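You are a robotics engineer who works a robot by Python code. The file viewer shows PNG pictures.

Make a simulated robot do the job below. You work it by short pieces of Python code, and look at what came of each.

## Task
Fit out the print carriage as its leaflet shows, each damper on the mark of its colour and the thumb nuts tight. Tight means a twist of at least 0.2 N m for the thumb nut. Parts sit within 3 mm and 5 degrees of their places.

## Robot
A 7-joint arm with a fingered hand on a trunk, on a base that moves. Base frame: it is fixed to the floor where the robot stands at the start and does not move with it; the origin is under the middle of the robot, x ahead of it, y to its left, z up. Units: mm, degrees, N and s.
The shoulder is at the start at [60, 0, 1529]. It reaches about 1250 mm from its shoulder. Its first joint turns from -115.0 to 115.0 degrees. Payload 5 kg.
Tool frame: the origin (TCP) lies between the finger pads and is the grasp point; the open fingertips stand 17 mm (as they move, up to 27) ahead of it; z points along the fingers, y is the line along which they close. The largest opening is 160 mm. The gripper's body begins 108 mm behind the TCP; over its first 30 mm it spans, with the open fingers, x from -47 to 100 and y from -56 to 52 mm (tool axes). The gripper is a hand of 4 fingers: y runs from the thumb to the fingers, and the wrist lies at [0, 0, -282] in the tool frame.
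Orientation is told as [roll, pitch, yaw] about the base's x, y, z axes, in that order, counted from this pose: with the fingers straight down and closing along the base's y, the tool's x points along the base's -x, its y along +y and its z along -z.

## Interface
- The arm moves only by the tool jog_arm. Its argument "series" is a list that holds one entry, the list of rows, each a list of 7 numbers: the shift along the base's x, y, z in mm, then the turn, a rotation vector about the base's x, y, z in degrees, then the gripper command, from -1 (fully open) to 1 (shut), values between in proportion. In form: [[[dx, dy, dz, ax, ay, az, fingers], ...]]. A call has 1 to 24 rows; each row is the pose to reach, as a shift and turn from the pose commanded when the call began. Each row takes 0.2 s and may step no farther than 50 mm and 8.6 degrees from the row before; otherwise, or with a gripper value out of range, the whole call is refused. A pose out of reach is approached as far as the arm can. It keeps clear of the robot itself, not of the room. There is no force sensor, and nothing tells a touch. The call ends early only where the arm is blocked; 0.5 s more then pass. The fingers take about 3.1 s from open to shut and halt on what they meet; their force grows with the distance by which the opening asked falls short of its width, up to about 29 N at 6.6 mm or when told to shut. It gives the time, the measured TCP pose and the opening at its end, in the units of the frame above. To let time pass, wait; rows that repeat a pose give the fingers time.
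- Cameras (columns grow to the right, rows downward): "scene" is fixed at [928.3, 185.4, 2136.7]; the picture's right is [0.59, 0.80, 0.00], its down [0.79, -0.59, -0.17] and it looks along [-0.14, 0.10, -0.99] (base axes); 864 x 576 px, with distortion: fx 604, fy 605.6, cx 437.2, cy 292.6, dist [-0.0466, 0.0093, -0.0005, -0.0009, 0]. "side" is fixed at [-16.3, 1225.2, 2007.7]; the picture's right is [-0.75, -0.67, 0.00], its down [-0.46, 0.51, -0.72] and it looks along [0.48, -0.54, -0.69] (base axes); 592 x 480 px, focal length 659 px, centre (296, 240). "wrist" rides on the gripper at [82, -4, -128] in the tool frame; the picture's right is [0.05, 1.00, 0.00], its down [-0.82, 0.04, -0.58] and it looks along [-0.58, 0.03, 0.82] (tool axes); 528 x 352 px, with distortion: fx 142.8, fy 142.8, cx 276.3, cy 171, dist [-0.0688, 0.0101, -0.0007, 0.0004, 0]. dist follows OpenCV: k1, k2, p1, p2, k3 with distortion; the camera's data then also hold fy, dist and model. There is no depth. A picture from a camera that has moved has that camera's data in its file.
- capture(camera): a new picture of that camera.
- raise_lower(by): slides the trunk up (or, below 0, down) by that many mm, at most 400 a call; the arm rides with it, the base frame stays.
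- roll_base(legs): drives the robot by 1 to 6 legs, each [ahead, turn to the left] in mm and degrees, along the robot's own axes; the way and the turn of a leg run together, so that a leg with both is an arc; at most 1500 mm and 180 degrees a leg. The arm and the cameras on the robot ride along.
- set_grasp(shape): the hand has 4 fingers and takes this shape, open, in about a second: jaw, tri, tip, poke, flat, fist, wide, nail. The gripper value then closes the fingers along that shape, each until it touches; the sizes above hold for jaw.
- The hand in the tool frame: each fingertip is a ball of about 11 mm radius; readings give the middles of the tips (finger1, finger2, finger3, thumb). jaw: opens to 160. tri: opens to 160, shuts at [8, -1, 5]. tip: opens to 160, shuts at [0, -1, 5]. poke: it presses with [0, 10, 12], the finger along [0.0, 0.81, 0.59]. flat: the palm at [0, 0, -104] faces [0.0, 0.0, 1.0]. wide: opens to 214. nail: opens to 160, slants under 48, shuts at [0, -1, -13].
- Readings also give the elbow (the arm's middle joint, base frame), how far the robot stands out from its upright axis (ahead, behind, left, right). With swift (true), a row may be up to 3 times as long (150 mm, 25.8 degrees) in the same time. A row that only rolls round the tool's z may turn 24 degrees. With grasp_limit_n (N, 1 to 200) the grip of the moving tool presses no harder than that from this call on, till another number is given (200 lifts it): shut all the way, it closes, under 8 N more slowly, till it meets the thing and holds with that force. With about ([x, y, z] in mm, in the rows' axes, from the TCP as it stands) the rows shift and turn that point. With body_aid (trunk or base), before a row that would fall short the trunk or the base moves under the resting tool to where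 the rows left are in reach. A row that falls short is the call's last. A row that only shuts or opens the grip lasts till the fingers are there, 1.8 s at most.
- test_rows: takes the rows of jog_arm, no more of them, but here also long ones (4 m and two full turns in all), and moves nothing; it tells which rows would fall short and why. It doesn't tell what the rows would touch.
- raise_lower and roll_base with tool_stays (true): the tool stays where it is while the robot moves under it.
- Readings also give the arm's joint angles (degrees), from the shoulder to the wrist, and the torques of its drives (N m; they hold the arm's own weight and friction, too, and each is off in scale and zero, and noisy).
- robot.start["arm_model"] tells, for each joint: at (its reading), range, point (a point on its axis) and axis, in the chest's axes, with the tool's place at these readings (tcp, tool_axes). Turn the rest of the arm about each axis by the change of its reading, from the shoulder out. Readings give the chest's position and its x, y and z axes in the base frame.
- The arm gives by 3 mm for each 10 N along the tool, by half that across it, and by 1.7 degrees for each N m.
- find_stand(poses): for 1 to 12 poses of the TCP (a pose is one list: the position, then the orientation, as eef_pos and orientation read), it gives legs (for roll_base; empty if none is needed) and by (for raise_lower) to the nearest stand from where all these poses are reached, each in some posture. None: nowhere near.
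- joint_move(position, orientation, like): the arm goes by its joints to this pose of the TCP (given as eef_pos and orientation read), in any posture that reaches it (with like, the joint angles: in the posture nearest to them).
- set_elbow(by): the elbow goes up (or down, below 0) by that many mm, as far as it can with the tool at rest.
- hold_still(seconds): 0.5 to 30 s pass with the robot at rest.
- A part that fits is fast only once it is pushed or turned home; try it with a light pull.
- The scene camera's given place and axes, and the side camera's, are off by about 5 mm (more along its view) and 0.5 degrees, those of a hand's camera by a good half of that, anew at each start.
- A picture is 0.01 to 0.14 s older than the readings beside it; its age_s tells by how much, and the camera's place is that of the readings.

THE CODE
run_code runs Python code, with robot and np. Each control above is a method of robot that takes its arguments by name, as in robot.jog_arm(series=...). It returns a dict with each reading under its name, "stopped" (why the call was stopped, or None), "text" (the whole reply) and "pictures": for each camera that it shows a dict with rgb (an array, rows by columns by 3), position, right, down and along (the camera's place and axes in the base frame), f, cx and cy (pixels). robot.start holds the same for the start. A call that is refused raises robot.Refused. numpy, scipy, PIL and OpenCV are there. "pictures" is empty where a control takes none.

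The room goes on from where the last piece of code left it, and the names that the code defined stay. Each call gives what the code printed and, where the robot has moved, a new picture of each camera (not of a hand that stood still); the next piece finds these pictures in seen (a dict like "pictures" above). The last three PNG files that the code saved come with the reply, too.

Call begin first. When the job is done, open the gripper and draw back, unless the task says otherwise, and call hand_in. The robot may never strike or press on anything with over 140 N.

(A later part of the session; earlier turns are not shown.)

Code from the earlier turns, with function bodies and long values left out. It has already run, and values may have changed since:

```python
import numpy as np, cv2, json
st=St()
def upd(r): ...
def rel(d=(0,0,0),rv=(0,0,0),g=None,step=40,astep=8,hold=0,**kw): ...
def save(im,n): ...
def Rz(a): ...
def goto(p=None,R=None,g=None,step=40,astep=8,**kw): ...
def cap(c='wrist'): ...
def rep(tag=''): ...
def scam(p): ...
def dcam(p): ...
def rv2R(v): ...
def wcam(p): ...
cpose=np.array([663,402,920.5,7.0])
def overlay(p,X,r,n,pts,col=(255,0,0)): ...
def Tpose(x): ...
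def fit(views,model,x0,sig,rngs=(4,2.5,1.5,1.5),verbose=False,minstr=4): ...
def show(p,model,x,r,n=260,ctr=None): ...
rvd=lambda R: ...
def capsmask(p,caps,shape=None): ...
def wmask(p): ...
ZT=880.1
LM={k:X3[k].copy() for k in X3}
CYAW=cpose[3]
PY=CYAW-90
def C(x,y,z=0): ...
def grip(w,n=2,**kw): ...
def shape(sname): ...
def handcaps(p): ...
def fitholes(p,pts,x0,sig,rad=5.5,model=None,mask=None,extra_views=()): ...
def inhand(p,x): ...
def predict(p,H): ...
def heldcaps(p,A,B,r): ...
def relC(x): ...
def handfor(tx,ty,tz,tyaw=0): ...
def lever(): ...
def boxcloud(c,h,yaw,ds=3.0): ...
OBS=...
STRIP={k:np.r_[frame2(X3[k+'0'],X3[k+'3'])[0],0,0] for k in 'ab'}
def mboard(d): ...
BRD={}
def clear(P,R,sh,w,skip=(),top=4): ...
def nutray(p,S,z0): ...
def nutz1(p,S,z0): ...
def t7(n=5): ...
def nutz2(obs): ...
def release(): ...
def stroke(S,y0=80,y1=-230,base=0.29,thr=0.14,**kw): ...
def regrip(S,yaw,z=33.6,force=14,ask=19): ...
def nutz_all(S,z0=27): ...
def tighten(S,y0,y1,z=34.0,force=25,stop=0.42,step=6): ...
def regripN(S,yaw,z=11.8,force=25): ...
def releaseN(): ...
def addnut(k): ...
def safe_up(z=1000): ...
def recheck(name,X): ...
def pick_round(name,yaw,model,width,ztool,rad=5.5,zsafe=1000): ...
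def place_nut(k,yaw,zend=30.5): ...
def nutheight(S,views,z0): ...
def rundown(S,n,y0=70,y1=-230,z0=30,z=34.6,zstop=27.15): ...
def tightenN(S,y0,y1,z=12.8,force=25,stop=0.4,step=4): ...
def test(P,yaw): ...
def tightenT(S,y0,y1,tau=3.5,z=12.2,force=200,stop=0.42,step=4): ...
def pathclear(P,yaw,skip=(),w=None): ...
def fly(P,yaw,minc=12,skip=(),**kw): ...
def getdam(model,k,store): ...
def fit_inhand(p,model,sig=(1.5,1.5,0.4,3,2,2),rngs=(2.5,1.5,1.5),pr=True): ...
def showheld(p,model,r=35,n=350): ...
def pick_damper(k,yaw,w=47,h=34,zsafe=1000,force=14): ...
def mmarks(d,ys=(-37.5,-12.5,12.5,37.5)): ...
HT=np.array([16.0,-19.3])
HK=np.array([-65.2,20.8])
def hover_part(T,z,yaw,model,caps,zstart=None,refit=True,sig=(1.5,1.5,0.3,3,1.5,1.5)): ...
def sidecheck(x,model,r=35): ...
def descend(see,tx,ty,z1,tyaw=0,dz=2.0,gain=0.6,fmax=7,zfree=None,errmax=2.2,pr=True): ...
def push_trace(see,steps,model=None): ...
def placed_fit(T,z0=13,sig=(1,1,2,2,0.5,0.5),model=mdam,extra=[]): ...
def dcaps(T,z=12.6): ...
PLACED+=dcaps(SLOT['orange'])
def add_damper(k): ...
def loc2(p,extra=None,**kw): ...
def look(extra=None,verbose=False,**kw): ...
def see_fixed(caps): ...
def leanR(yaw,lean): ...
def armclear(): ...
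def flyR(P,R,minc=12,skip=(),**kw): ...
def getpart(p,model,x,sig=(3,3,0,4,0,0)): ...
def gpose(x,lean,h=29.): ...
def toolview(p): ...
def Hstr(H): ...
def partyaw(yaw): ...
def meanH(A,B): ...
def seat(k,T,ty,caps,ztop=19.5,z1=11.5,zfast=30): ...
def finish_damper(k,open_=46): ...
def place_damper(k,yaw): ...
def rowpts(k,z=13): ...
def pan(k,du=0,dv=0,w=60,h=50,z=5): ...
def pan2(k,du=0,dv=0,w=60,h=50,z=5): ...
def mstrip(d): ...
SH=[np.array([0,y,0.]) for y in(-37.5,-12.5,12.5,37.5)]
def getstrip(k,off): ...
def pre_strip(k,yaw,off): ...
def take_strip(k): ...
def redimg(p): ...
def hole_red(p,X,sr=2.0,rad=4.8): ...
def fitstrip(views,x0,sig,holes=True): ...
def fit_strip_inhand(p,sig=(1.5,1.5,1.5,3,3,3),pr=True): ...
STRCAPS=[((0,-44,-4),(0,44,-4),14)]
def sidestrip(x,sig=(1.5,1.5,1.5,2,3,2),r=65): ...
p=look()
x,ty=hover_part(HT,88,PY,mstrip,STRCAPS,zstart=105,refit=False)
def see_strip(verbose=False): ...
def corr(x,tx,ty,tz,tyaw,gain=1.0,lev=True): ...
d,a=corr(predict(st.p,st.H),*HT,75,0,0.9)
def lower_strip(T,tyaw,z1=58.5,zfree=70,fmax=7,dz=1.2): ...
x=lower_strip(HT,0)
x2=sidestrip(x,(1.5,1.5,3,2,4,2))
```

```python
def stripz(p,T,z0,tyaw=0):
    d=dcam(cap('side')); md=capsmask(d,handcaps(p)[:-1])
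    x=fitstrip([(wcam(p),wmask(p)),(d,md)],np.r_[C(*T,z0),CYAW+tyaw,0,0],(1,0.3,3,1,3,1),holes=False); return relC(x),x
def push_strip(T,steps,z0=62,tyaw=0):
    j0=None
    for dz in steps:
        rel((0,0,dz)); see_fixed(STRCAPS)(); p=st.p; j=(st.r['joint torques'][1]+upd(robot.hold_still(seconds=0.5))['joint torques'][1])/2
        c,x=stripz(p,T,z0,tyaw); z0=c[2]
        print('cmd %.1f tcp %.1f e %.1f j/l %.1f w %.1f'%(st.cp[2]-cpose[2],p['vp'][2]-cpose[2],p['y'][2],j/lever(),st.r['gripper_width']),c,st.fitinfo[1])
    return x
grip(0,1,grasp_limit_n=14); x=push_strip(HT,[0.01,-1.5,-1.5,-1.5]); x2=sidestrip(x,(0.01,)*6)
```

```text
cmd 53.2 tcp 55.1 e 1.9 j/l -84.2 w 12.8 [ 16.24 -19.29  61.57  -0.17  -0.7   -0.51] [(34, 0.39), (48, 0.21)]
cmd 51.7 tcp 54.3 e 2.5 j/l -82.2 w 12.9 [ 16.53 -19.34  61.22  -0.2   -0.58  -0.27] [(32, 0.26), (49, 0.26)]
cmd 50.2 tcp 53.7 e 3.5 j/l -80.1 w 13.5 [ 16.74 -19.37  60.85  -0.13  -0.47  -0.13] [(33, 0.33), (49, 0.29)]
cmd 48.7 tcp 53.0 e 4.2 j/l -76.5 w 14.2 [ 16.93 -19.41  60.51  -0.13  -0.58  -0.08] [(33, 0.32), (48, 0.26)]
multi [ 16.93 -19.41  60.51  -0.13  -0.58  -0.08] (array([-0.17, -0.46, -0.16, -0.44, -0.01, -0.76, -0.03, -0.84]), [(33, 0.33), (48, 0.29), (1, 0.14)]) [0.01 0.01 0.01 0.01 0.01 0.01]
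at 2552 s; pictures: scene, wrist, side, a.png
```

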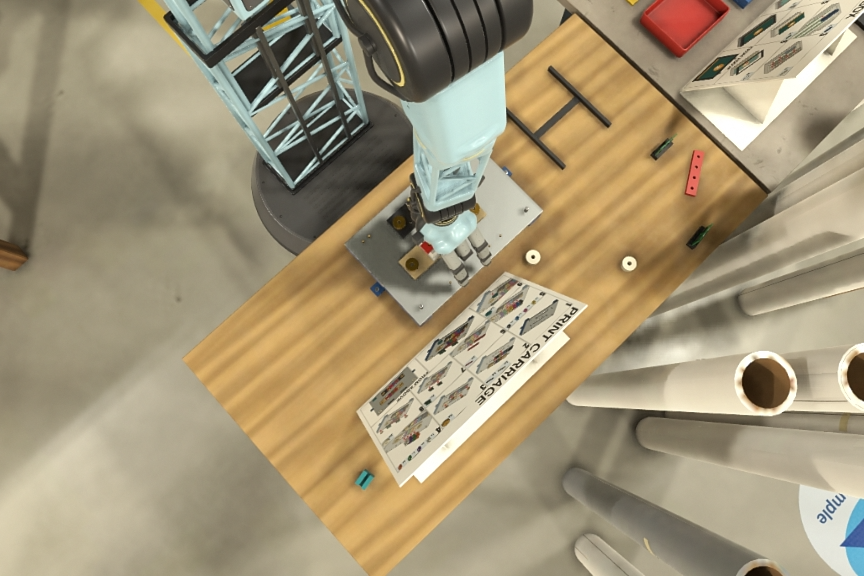

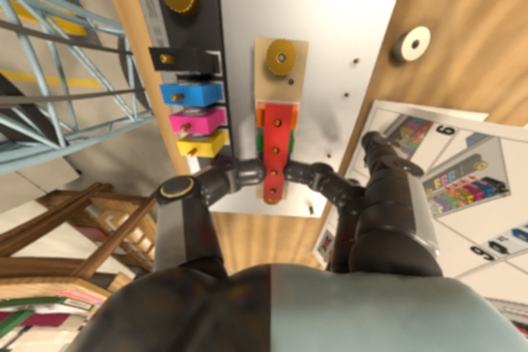

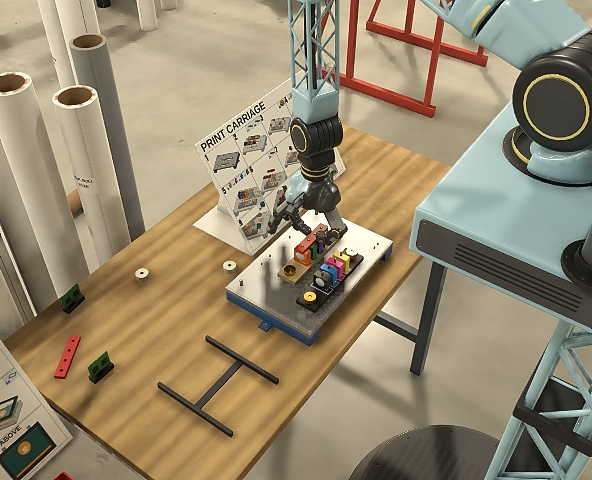

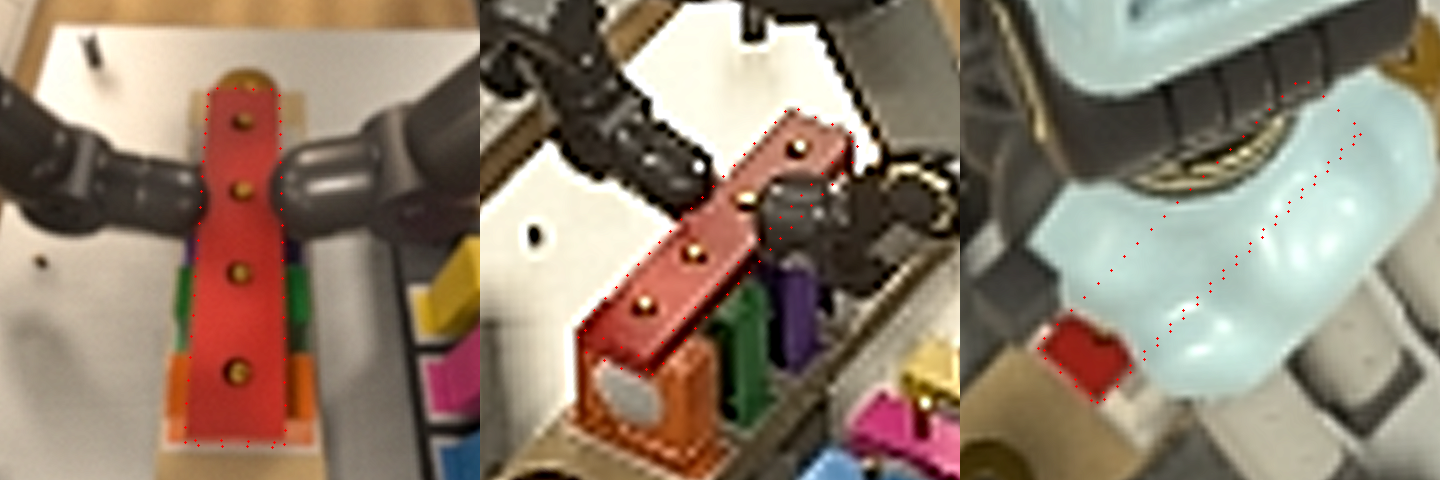

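```python
x=push_strip(HT,[-1.5,-1.5],60.5)
rel((0,0,6.0),step=2); grip(32,2,grasp_limit_n=8); rel((0,0,30),step=10)
PLACED.append((C(HT[0],HT[1]-44,56),C(HT[0],HT[1]+44,56),14)); OBS['stripT']=boxcloud(C(*HT,56.5),np.array([11,52,5.5]),CYAW)
p=look(verbose=True); c,x=stripz(p,HT,60); print(c,st.fitinfo); x2=sidestrip(x,(0.01,)*6)
```

```text
cmd 47.2 tcp 52.9 e 5.6 j/l -74.9 w 15.0 [ 16.84 -19.38  60.59  -0.14  -0.59  -0.11] [(33, 0.29), (48, 0.27)]
cmd 45.7 tcp 52.3 e 6.6 j/l -73.1 w 15.5 [ 16.88 -19.38  60.62  -0.12  -0.61  -0.13] [(33, 0.26), (48, 0.3)]
loc [ 1.17 -0.01  0.23  0.06  0.26 -0.27] sd [0.21 0.19 0.18] edges 66 0.09 pts 4 0.04 | read [ 1.35 -0.33  0.43]
[ 17.03 -19.5   60.23  -0.23  -0.83  -0.08] (array([], dtype=float64), [(44, 0.28), (60, 0.26)])
multi [ 17.03 -19.5   60.23  -0.23  -0.83  -0.08] (array([-0.18, -0.61,  0.05, -0.59,  0.08, -0.67,  0.11, -0.43]), [(44, 0.28), (59, 0.26), (3, 0.1)]) [0.01 0.01 0.01 0.01 0.01 0.01]
at 2558 s; pictures: scene, wrist, side, a.png
```

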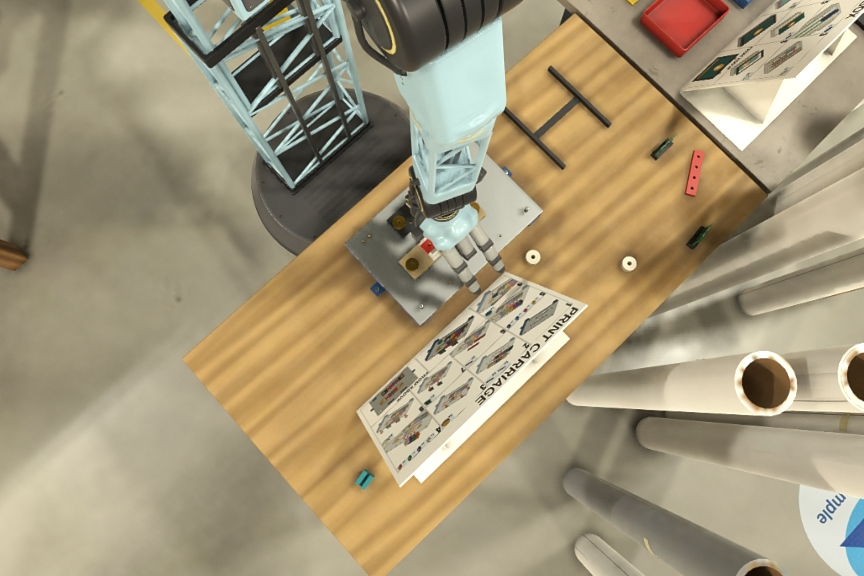

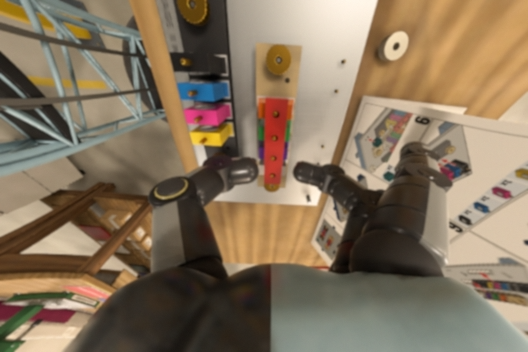

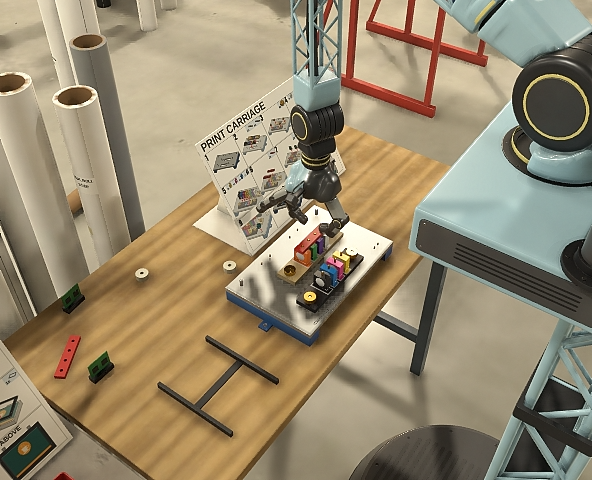

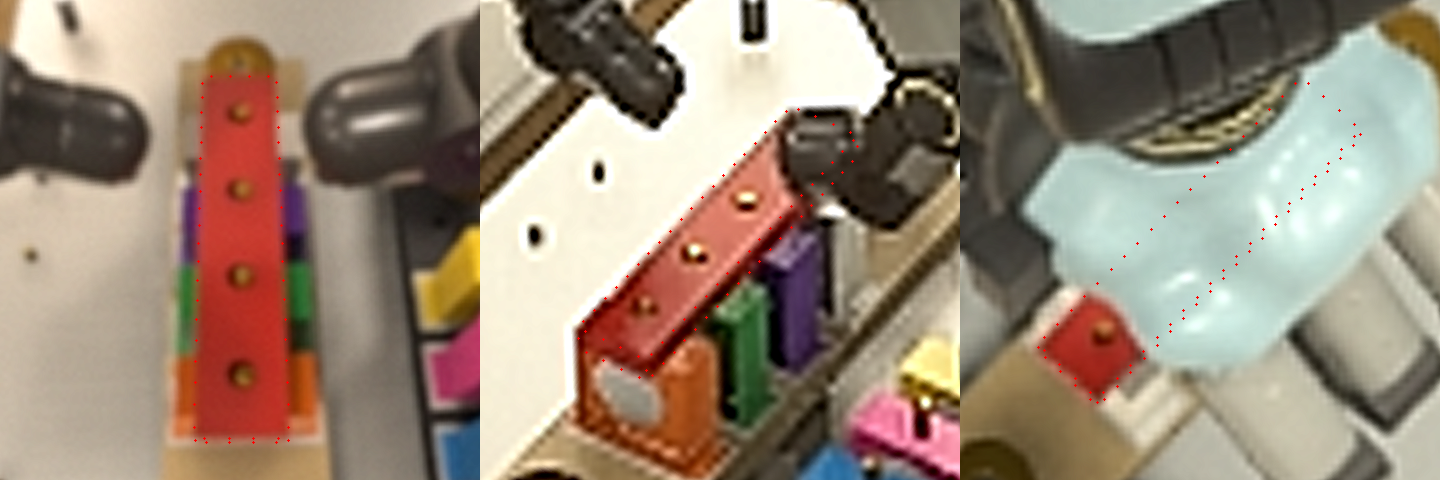

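```python
def getstrip(k,off):
    def f(p,X):
        x=fitholes(p,SH,STRIP[k],[3,3,0,3,0,0],rad=4.6,model=mstrip); STRIP[k]=x; t,R=Tpose(x); return t+R@[0,off,0]
    return f
safe_up(1040); print(fly((700,620,1060),-70)); print(clear(np.r_[STRIP['b'][:2],ZT-2],-51.9,'nail',33,('stripb',)))
print(fly((875,900,1030),-51.9)); upd(robot.set_elbow(by=300)); STRIP['b'][2]=888.7
p=look(verbose=True); x=fitstrip([(wcam(p),wmask(p))],STRIP['b'],[3,3,0,3,0,0]); print(x-STRIP['b'],st.fitinfo); assert np.linalg.norm(x[:2]-STRIP['b'][:2])<3
p=pre_strip('b',-51.9,0); save(showheld(p,mstrip,65,500),'a.png'); rep()
```

```text
(62.5, 'stripT')
[(2.1, 'b1'), (21.2, 'leaflet2'), (81.7, 'b2'), (129.5, 'rack')]
(92.0, 'leaflet2')
loc [-1.25 -0.38  0.01 -0.05  0.11  0.07] sd [0.66 0.65 0.78] edges 0 0 pts 4 0.02 | read [0. 0. 0.]
[ 0.01 -0.1   0.   -0.03  0.    0.  ] (array([ 0.03,  0.18, -0.03, -0.16,  0.02,  0.02,  0.03,  0.03]), [(24, 0.06)])
(32.0, 'b1')
clear [(2.1, 'b1'), (21.2, 'leaflet2'), (81.7, 'b2'), (129.5, 'rack')]
hover [884.7  925.04 888.7 ] left [-0.09 -0.02 -0.31] sd [0.15 0.16 0.47]
hover [884.71 925.04 888.7 ] left [0.64 0.17 0.1 ] sd [0.18 0.2  0.42]
[(4.5, 3.8, 0.0), (3.5, 2.3, -0.3), (2.5, 1.9, 0.6), (1.5, 0.6, 0.4), (0.5, -0.5, -0.3), (-0.5, -0.7, -0.1), (-1.5, -1.9, 0.1), (-2.5, -2.1, 2.9), (-3.5, -2.3, 4.4)]
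before [ 0.93 -0.84 10.72 89.88  0.01 -0.01] (4, np.float64(0.06), 54, np.float64(0.1))
 t 2574.5 cmd [884.42 925.63 877.64] [  0.    0.  -51.9] err [ 0.28  2.07  0.16  0.02  0.14 -0.1 ] w 31.9 q [-36.6, 96.0, -11.8, 38.0, 16.3, 47.0, -4.5]
at 2575 s; pictures: scene, wrist, side, a.png
```

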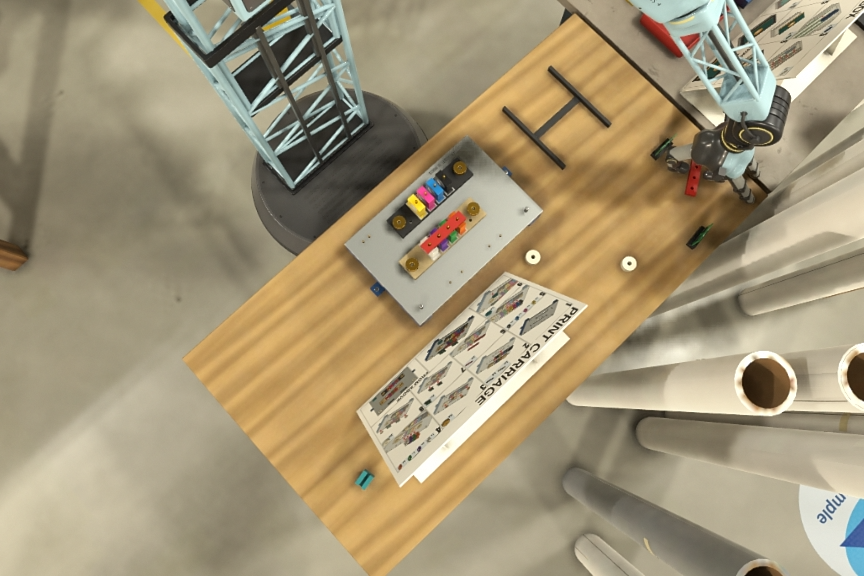

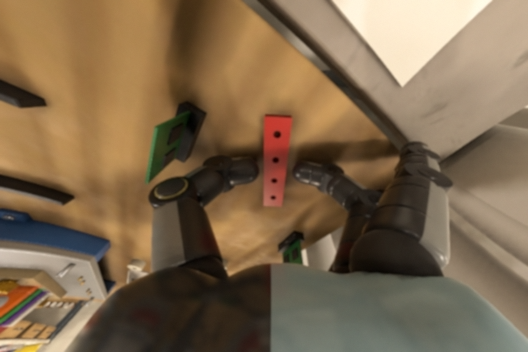

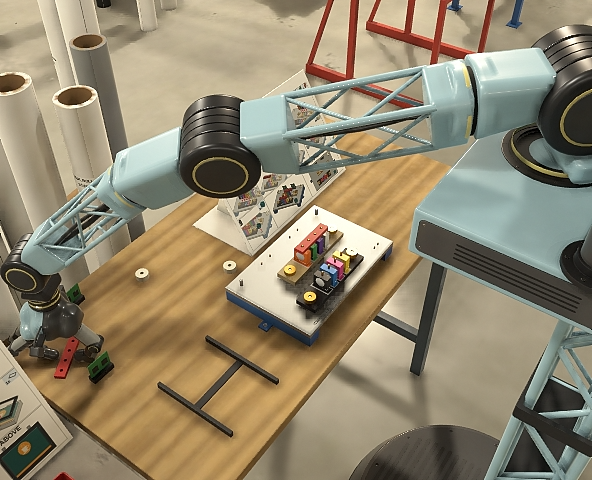

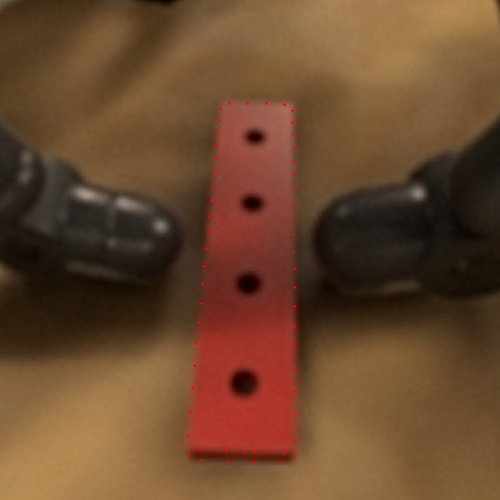

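```python
for i in range(4): LM.pop('b'+str(i),None)
OBS.pop('stripb',None)
grip(0,3,grasp_limit_n=6); p=look(); ims=[]; st.H=fit_strip_inhand(p,(1,1.5,0.7,2,1,1)); ims.append(showheld(p,mstrip,65,450))
rel((0,0,24),step=8); p=look(); st.H=fit_strip_inhand(p,(0.7,1.5,1.5,2,2,1)); ims.append(showheld(p,mstrip,65,450))
rel((0,0,90),step=18); p=look(); st.H=fit_strip_inhand(p,(0.7,1.5,1.5,2,2,1)); ims.append(showheld(p,mstrip,65,450)); save(np.hstack(ims),'a.png')
print(robot.test_rows(series=[[list(C(*HK,80)-st.cp)+[0,0,96.4-st.yaw,st.g]]])['text'][:200])
```

```text
in hand [ 0.12 -1.56 11.41 89.86 -0.2  -0.12] (array([ 0.1 ,  0.02,  0.09,  0.02, -0.03, -0.19, -0.06,  0.04]), [(45, 0.26)]) sd [0.26 0.07 0.44 0.12 0.37 0.95] w 18.6
in hand [-0.03 -1.79 10.92 89.83 -0.25 -0.2 ] (array([ 0.2 ,  0.05,  0.07, -0.01, -0.09,  0.02, -0.04, -0.05]), [(45, 0.14)]) sd [0.29 0.07 0.49 0.12 0.4  0.94] w 15.8
in hand [ 0.34 -1.77 10.41 89.87 -0.47 -0.38] (array([ 0.11,  0.14,  0.13, -0.09,  0.12, -0.06, -0.08,  0.04]), [(45, 0.32)]) sd [0.32 0.07 0.53 0.13 0.43 0.95] w 15.8
every row is in reach
fingertips at the last pose, as now bent (base frame): [[508.0, 379.0, 995.0], [582.0, 417.0, 1011.0], [501.0, 438.0, 995.0], [621.0, 421.0, 1013.0]]
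at 2578 s; pictures: scene, wrist, side, a.png
```

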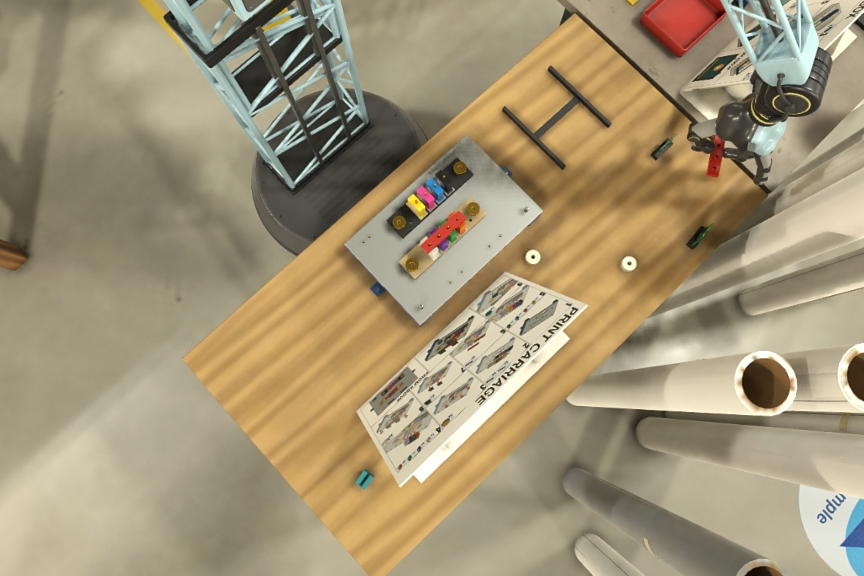

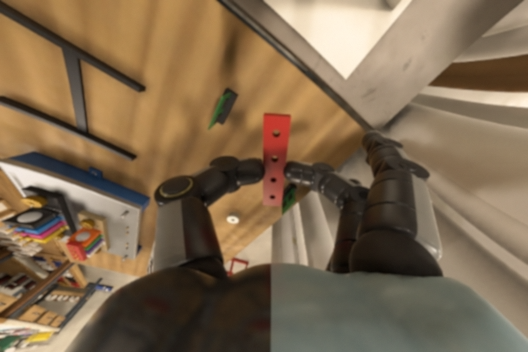

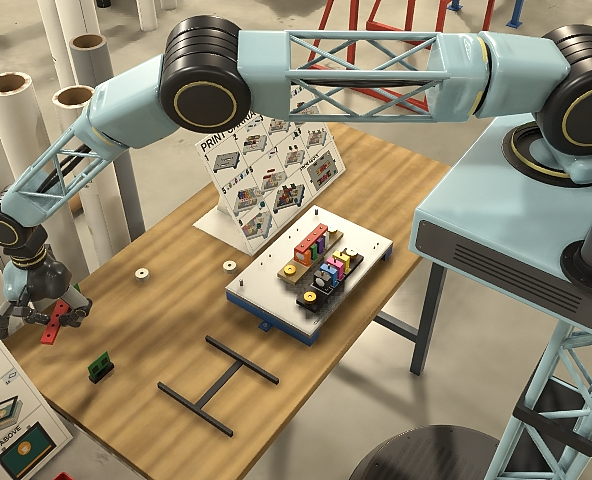

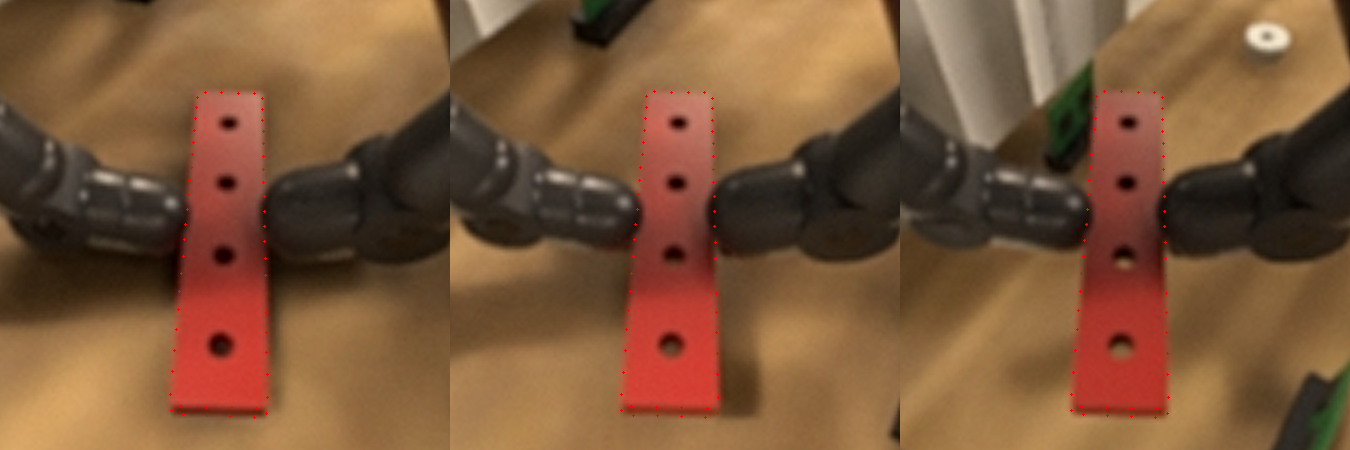

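```python
print(fly((760,700,1040),-10,step=30,astep=6)); print(fly((640,560,1045),60,step=30,astep=6)); print(fly(C(*HK,115),96.4,step=30,astep=6)); upd(robot.set_elbow(by=300))
print('clear',clear(C(*HK,50),96.4,'nail',20,('d_black','d_blue','d_pink','d_yellow')))
p=look(); st.H=fit_strip_inhand(p,(0.7,1.5,1,2,2,1))
ty=partyaw(96.4); print(ty); goto(*handfor(*HK,92,ty),step=12); x=see_strip(True); print(relC(x))
d,a=corr(x,*HK,77,ty,0.9); rel(d,a,step=8); x=see_strip(True); print(relC(x),Hstr(st.H),st.r['gripper_width']); x2=sidestrip(x); rep()
```

```text
(65.2, 'leaflet2')
(110.4, 'studPL')
(56.3, 'd_blue')
clear [(8.6, 'stripT'), (9.6, 'd_orange'), (16.3, 'd_green'), (34.3, 'pinsK')]
in hand [ 0.52 -2.01  9.52 89.62 -0.49 -0.6 ] (array([ 0.04,  0.03,  0.02, -0.02,  0.15,  0.18, -0.  , -1.16]), [(44, 0.16)]) sd [0.28 0.07 0.44 0.11 0.43 0.94] w 15.8
-180
loc [ 1.47 -0.83  1.77  0.2   0.72  0.15] sd [0.25 0.24 0.26] edges 66 0.07 pts 5 0.08 | read [ 0.44 -0.07  1.1 ]
[ -63.68   19.85   93.48 -179.64   -0.58   -0.85]
loc [ 0.59 -0.97  0.42  0.    0.45 -0.08] sd [0.19 0.2  0.23] edges 80 0.14 pts 5 0.12 | read [0.52 0.26 0.19]
[-65.97  20.79  75.67 179.75   0.11  -0.29] [ 0.7  -2.05  9.27 89.76 -0.64 -0.91] 15.8
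multi [-65.99  20.66  75.93 179.75   0.49  -1.59] (array([ 0.06, -0.07,  0.07, -0.05,  0.1 ,  0.04,  0.  ,  0.15]), [(45, 0.37), (36, 0.26), (22, 0.44)]) [0.07 0.24 0.4  0.12 0.36 1.5 ]
 t 2590.1 cmd [594.48 418.74 984.71] [-1.06  0.8  96.45] err [ 0.52  0.26  0.19 -0.12  0.15 -0.16] w 15.8 q [-7.3, 64.8, -7.1, 133.7, -16.4, -19.9, -159.6]
at 2590 s; pictures: scene, wrist, side, a.png
```

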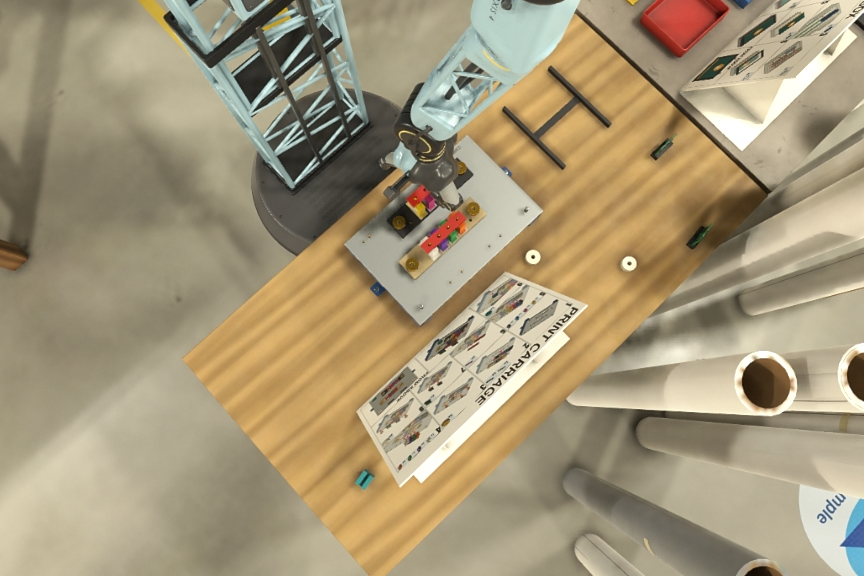

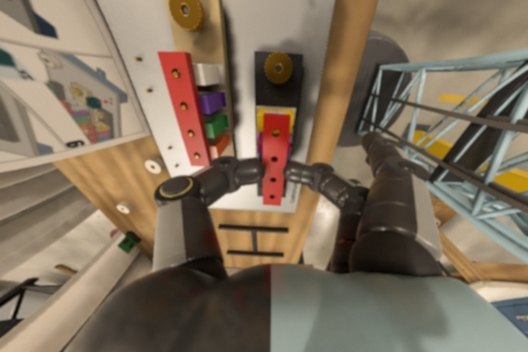

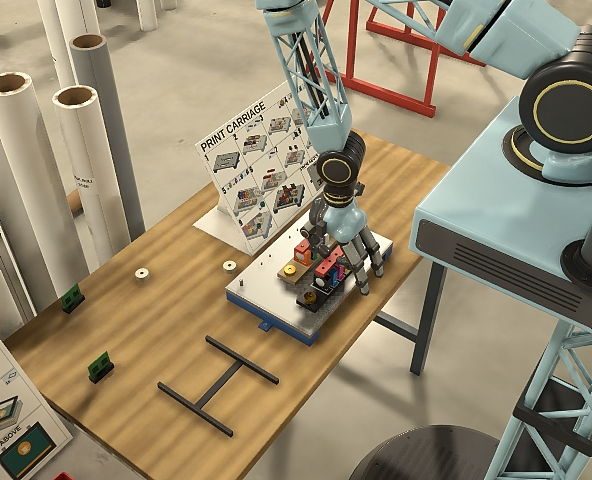

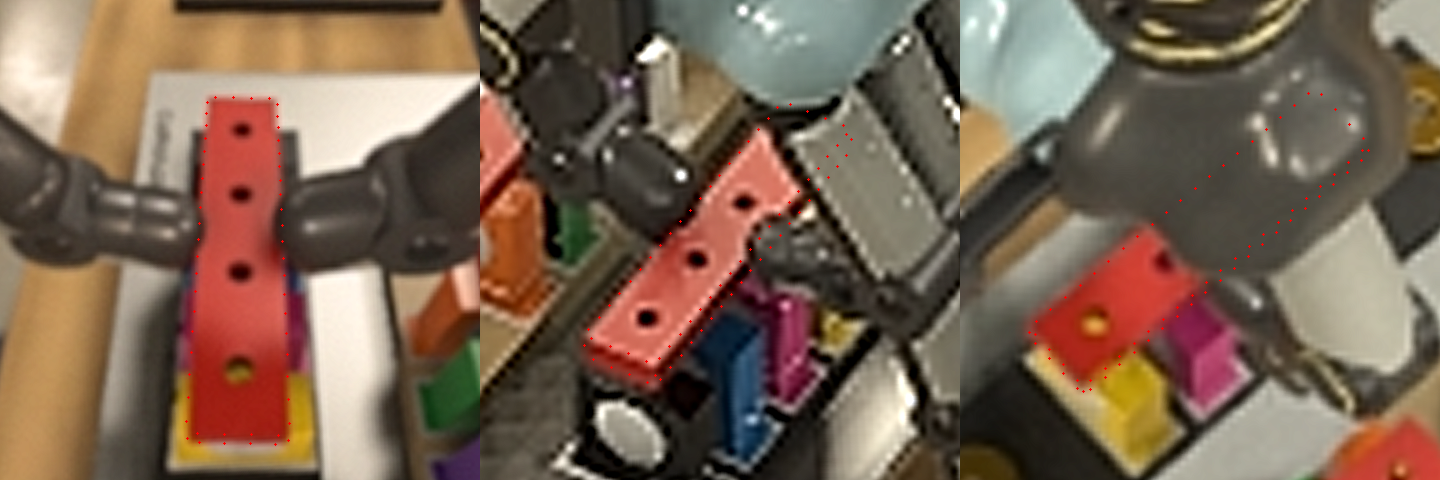

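```python
st.H=meanH(st.H,inhand(st.p,x2))
x=lower_strip(HK,ty,z1=60); x2=sidestrip(x,(1.5,1.5,3,2,4,2))
```

```text
(0.7 -0.2 z74.3 yaw179.7 F0 e0.0 | 74.2 p0.2 w15.8)
(0.0 0.7 z74.8 yaw-179.7 F2 e1.7 | 74.8 p-0.1 w15.8)
(0.1 0.2 z73.7 yaw-179.7 F0 e1.8 | 73.6 p0.0 w15.8)
(-0.1 0.8 z70.8 yaw179.7 F2 e0.2 | 70.7 p0.4 w15.8)
(-0.3 0.3 z69.7 yaw179.7 F1 e0.2 | 69.6 p0.5 w15.8)
(-0.2 0.0 z68.3 yaw179.7 F0 e0.1 | 68.0 p0.5 w15.5)
(-0.2 -0.4 z67.2 yaw179.7 F3 e0.2 | 65.1 p1.2 w14.3)
(0.2 -0.8 z67.0 yaw-179.7 F4 e1.1 | 64.8 p0.5 w13.9)
(0.8 -0.6 z66.7 yaw-179.7 F3 e2.1 | 64.8 p0.1 w14.1)
(0.7 -0.6 z65.7 yaw-179.7 F6 e2.2 | 63.9 p-0.1 w14.4)
contact
multi [ -64.11   21.46   61.36 -179.75   -0.93   -2.63] (array([ 0.06, -0.1 ,  0.36,  0.16,  0.38, -0.11,  0.07,  0.69]), [(38, 0.41), (40, 0.35), (6, 0.78)]) [0.09 0.27 0.43 0.13 0.48 1.58]
at 2595 s; pictures: scene, wrist, side, a.png
```

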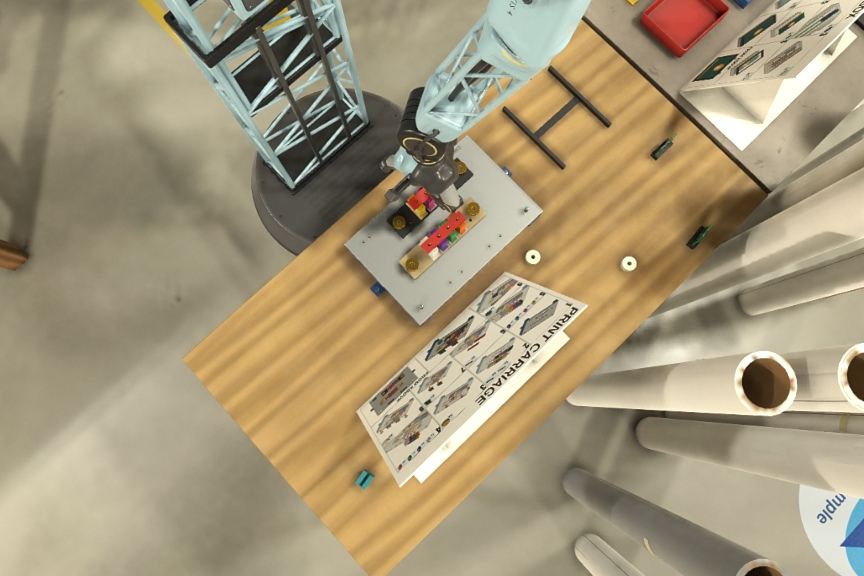

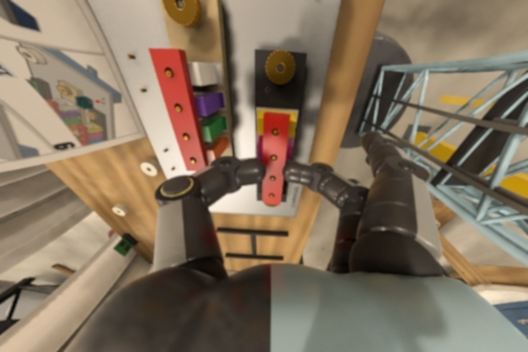

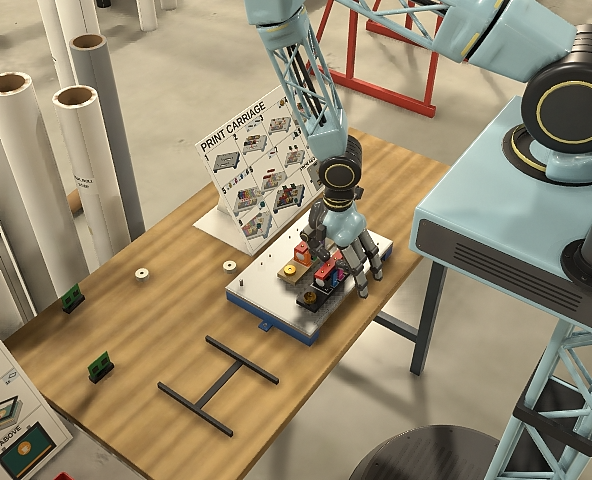

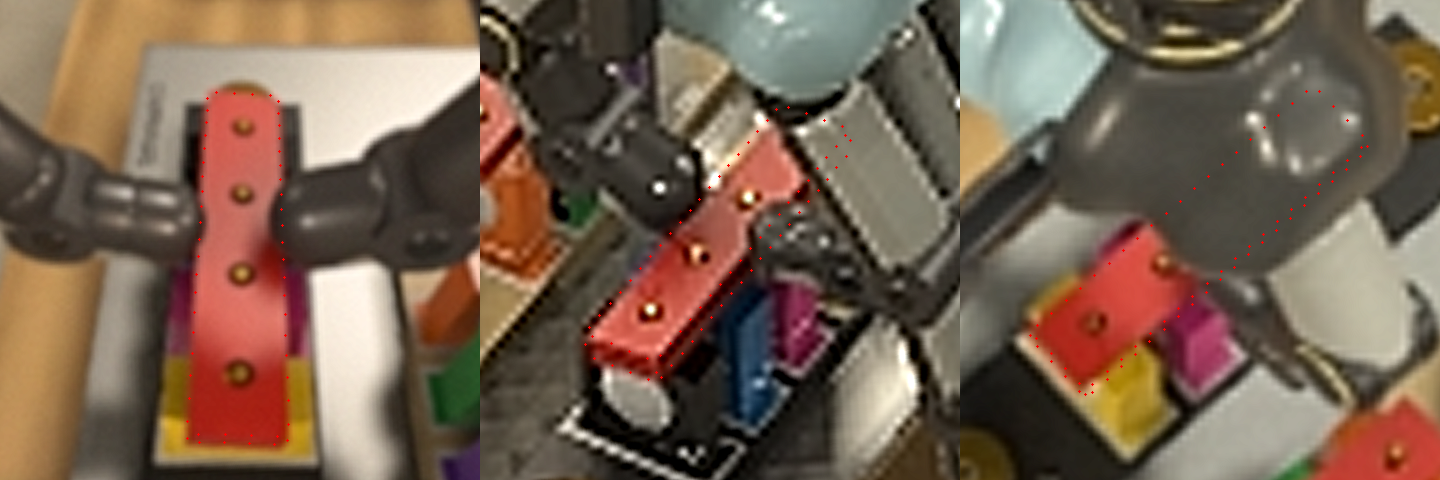

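```python
grip(0,1,grasp_limit_n=12); x=push_strip(HK,[0.01,-1.5,-1.5,-1.5,-1.5],62,ty)
rel((0,0,6.0),step=2); grip(32,2,grasp_limit_n=8); rel((0,0,30),step=10)
PLACED.append((C(HK[0],HK[1]-44,56),C(HK[0],HK[1]+44,56),14)); OBS['stripK']=boxcloud(C(*HK,56.5),np.array([11,52,5.5]),CYAW)
p=look(verbose=True); c,x=stripz(p,HK,60.5,ty); print(c,st.fitinfo); x2=sidestrip(x,(0.01,)*6); print(stripz(p,HT,60.5,0)[0],st.fitinfo)
```

```text
cmd 54.0 tcp 56.5 e 2.5 j/l -96.9 w 13.9 [ -64.53   20.7    60.43 -179.27   -1.65    0.22] [(39, 0.32), (40, 0.27)]
cmd 52.5 tcp 55.8 e 3.3 j/l -93.0 w 14.0 [ -64.89   20.66   60.08 -179.48   -2.21    0.18] [(37, 0.42), (40, 0.35)]
cmd 51.0 tcp 53.9 e 3.0 j/l -89.7 w 14.7 [ -65.36   20.73   60.13 -179.76   -1.64    0.23] [(39, 0.35), (39, 0.4)]
cmd 49.5 tcp 55.2 e 5.7 j/l -89.3 w 15.0 [ -65.04   20.71   59.93 -179.43   -2.12    0.19] [(38, 0.45), (40, 0.48)]
cmd 48.0 tcp 54.5 e 6.6 j/l -85.5 w 16.0 [ -65.15   20.83   60.2  -179.54   -1.95    0.16] [(40, 0.4), (38, 0.43)]
loc [1.86 0.44 1.89 0.25 0.69 0.19] sd [0.23 0.25 0.22] edges 84 0.11 pts 5 0.06 | read [0.9  0.71 1.68]
[ -65.09   21.07   60.05 -179.59   -1.04    0.07] (array([], dtype=float64), [(43, 0.24), (56, 0.27)])
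multi [ -65.09   21.07   60.05 -179.59   -1.04    0.07] (array([ 0.44, -0.58,  0.66, -0.59,  0.45, -0.43,  0.4 , -0.38]), [(43, 0.22), (56, 0.27), (24, 0.66)]) [0.01 0.01 0.01 0.01 0.01 0.01]
[ 17.87 -19.88  59.65  -0.2   -0.33  -1.45] (array([], dtype=float64), [(70, 0.25), (38, 0.43)])
at 2605 s; pictures: scene, wrist, side, a.png
```

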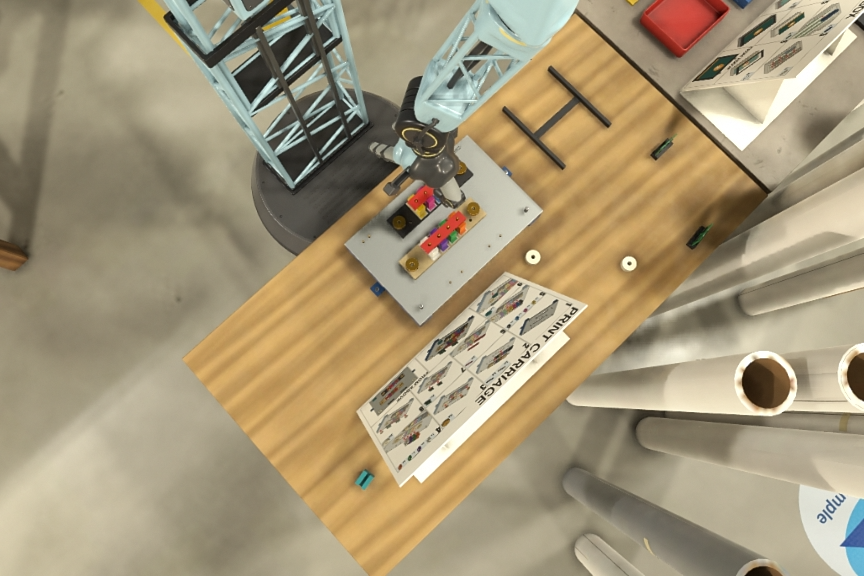

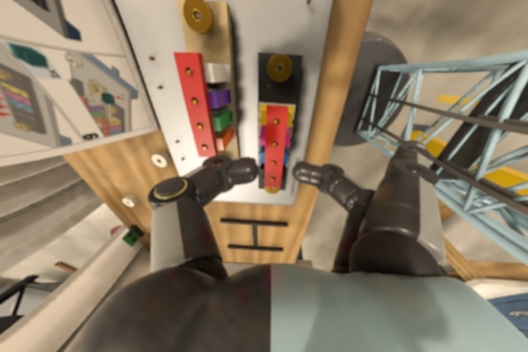

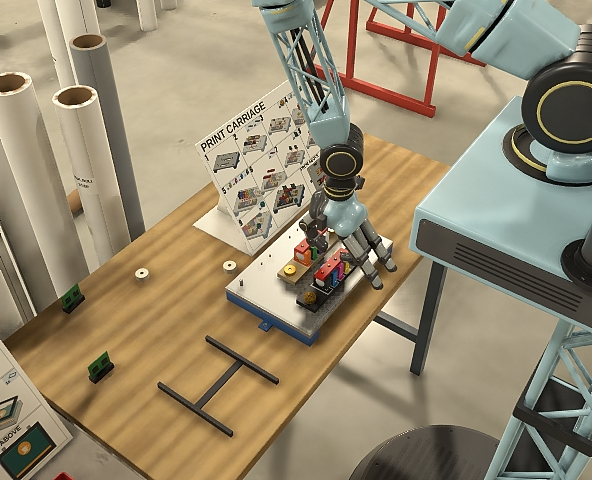

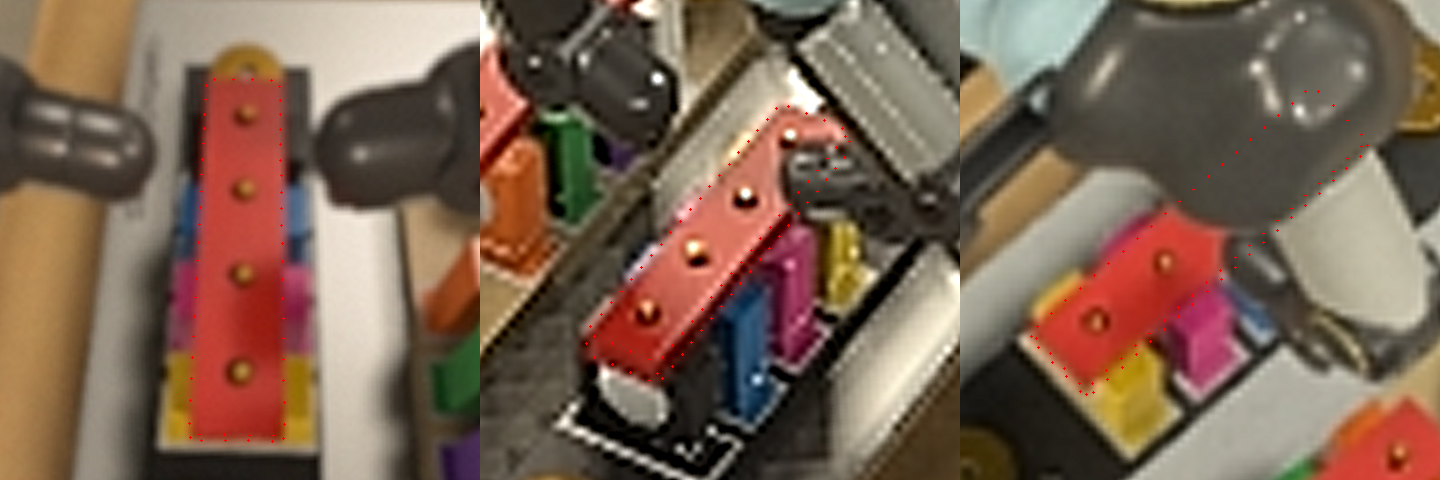

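```python
safe_up(1045); print(fly((680,620,1050),50)); print(fly((780,820,1030),6)); shape('tip'); grip(70,2,grasp_limit_n=8); upd(robot.set_elbow(by=300))
B=BRD['b1']; VB=[]
for off,h,yw in [((-45,0),75,6),((-20,-35),75,50),((0,-30),75,90),((-30,20),75,-40),((0,10),80,-84),((25,0),80,-150)]:
    P=np.r_[B[:2]+Rz(6)[:2,:2]@off,ZT+h]; print(fly(P,yw,minc=8)); VB.append(look(verbose=True))
ims=[overlay(wcam(p),B[:3]+[0,0,25],45,400,np.zeros((0,3))) for p in VB]
save(np.vstack([np.hstack(ims[:3]),np.hstack(ims[3:])]),'a.png')
```

```text
(66.7, 'd_black')
(107.4, 'b1')
(29.5, 'leaflet2')
loc [ 0.18 -0.06 -0.41  0.13  0.09 -0.08] sd [1.01 1.36 1.25] edges 2 0.09 pts 1 0.01 | read [ 0.82 -0.52  0.6 ]
(30.7, 'b1')
loc [ 0.07 -0.    0.08 -0.01 -0.01  0.01] sd [1.27 1.06 1.19] edges 0 0 pts 1 0.0 | read [ 0.4  -1.32 -0.2 ]
(31.7, 'b1')
loc [0. 0. 0. 0. 0. 0.] sd [1.5 1.5 1.5] edges 0 0 pts 0 0 | read [ 1.73  1.11 -0.8 ]
(17.3, 'leaflet2')
loc [0. 0. 0. 0. 0. 0.] sd [1.5 1.5 1.5] edges 0 0 pts 0 0 | read [ 0.7   0.22 -0.8 ]
(20.1, 'b1')
loc [0. 0. 0. 0. 0. 0.] sd [1.5 1.5 1.5] edges 0 0 pts 0 0 | read [ 1.92 -0.07  0.5 ]
(20.0, 'b1')
loc [0. 0. 0. 0. 0. 0.] sd [1.5 1.5 1.5] edges 0 0 pts 0 0 | read [ 0.61  0.27 -0.3 ]
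at 2628 s; pictures: scene, wrist, side, a.png
```

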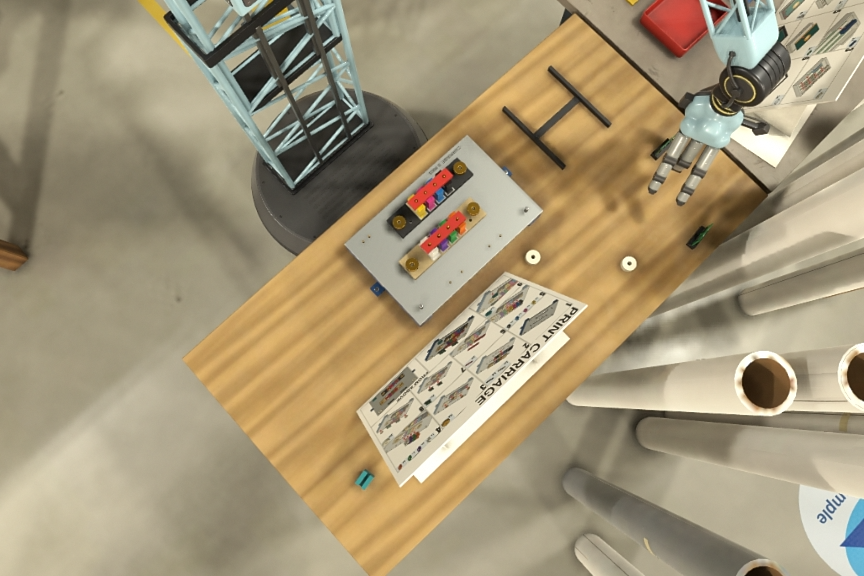

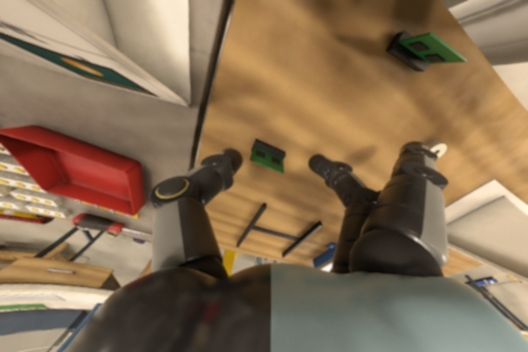

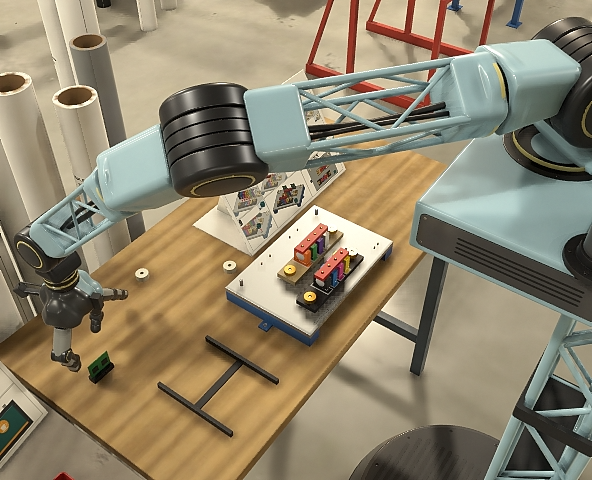

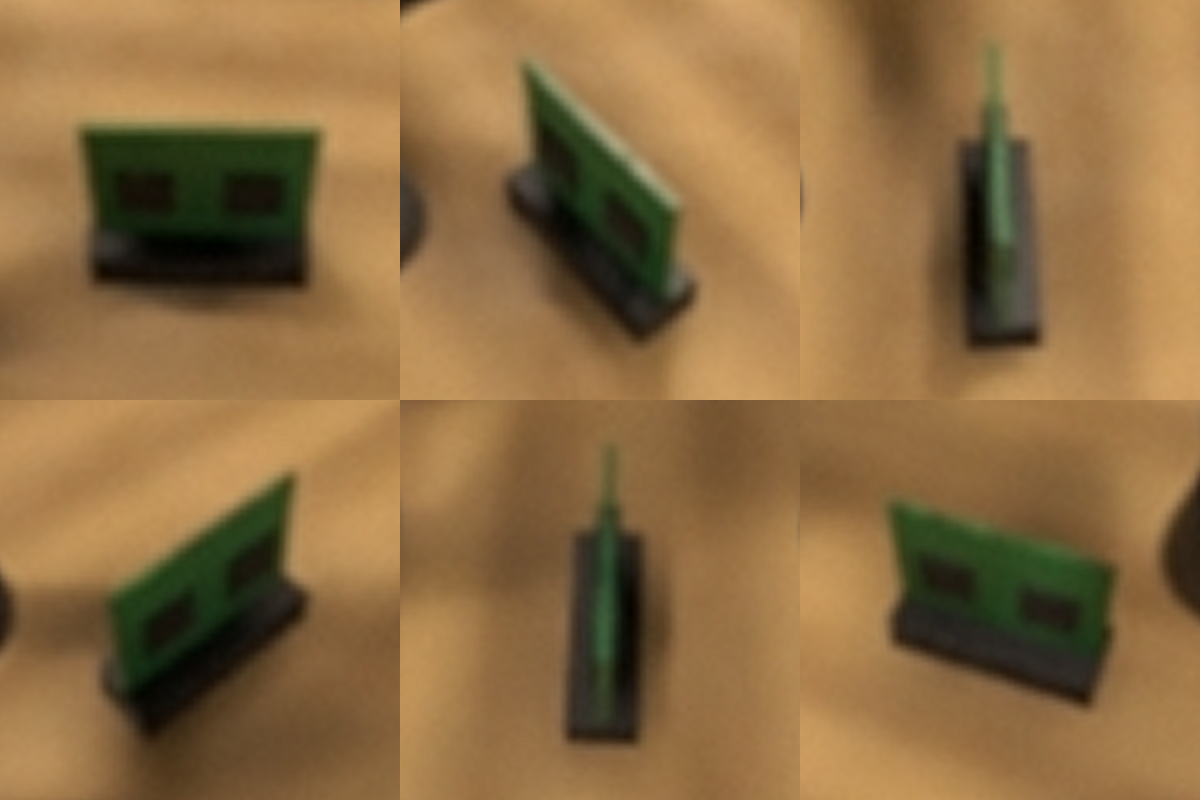

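```python
def jointfit(V,model,x,sig,n=3,psig=1.2):
    V=[dict(p) for p in V]
    for p in V:
        if p['locsd'].max()>1: p['vp']=p['tcp'].copy()*0.7+p['cp']*0.3
    base=[p['vp'].copy() for p in V]
    for it in range(n):
        x=fit([(wcam(p),wmask(p)) for p in V],model,x,sig,rngs=(2.5,1.5) if it==0 else (1.5,1.2)); info=st.fitinfo; sd=st.fitsd
        if it==n-1: break
        for p,b in zip(V,base):
            q=dict(p); q['vp']=b; y=fit([(wcam(q),wmask(q))],model,x,[psig]*3+[0]*(len(x)-3),rngs=(2.5,1.5)); p['vp']=b-(y[:3]-x[:3])
    print(x,info,'sd',sd,[np.round(p['vp']-b,1) for p,b in zip(V,base)]); return x,V
xb,V2=jointfit(VB,mboard,np.r_[800.3,901.5,ZT,6,0,0,52,16,10,50,3,50],[2,2,0,3,0,0,2,2,2,2,1.5,2],n=4)
ims=[show(wcam(p),mboard,xb,45,400) for p in V2]
save(np.vstack([np.hstack(ims[:3]),np.hstack(ims[3:])]),'a.png')
```

```text
[800.28 901.26 880.1    6.52   0.     0.    51.46  16.91  11.34  49.83  -0.07  49.76] [(63, 0.08), (71, 0.34), (52, 0.2), (67, 0.17), (51, 0.13), (51, 0.2)] sd [0.08 0.1  0.   0.25 0.   0.   0.33 0.2  0.51 0.26 0.19 0.18] [array([-1. , -0.1, -0.3]), array([0.9, 0.3, 0.9]), array([-0.8, -1.1, -0.8]), array([ 0.2,  0.5, -0.2]), array([-0.1,  0.3, -0.3]), array([ 0.2,  0.1, -0. ])]
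at 2628 s; pictures: a.png
```

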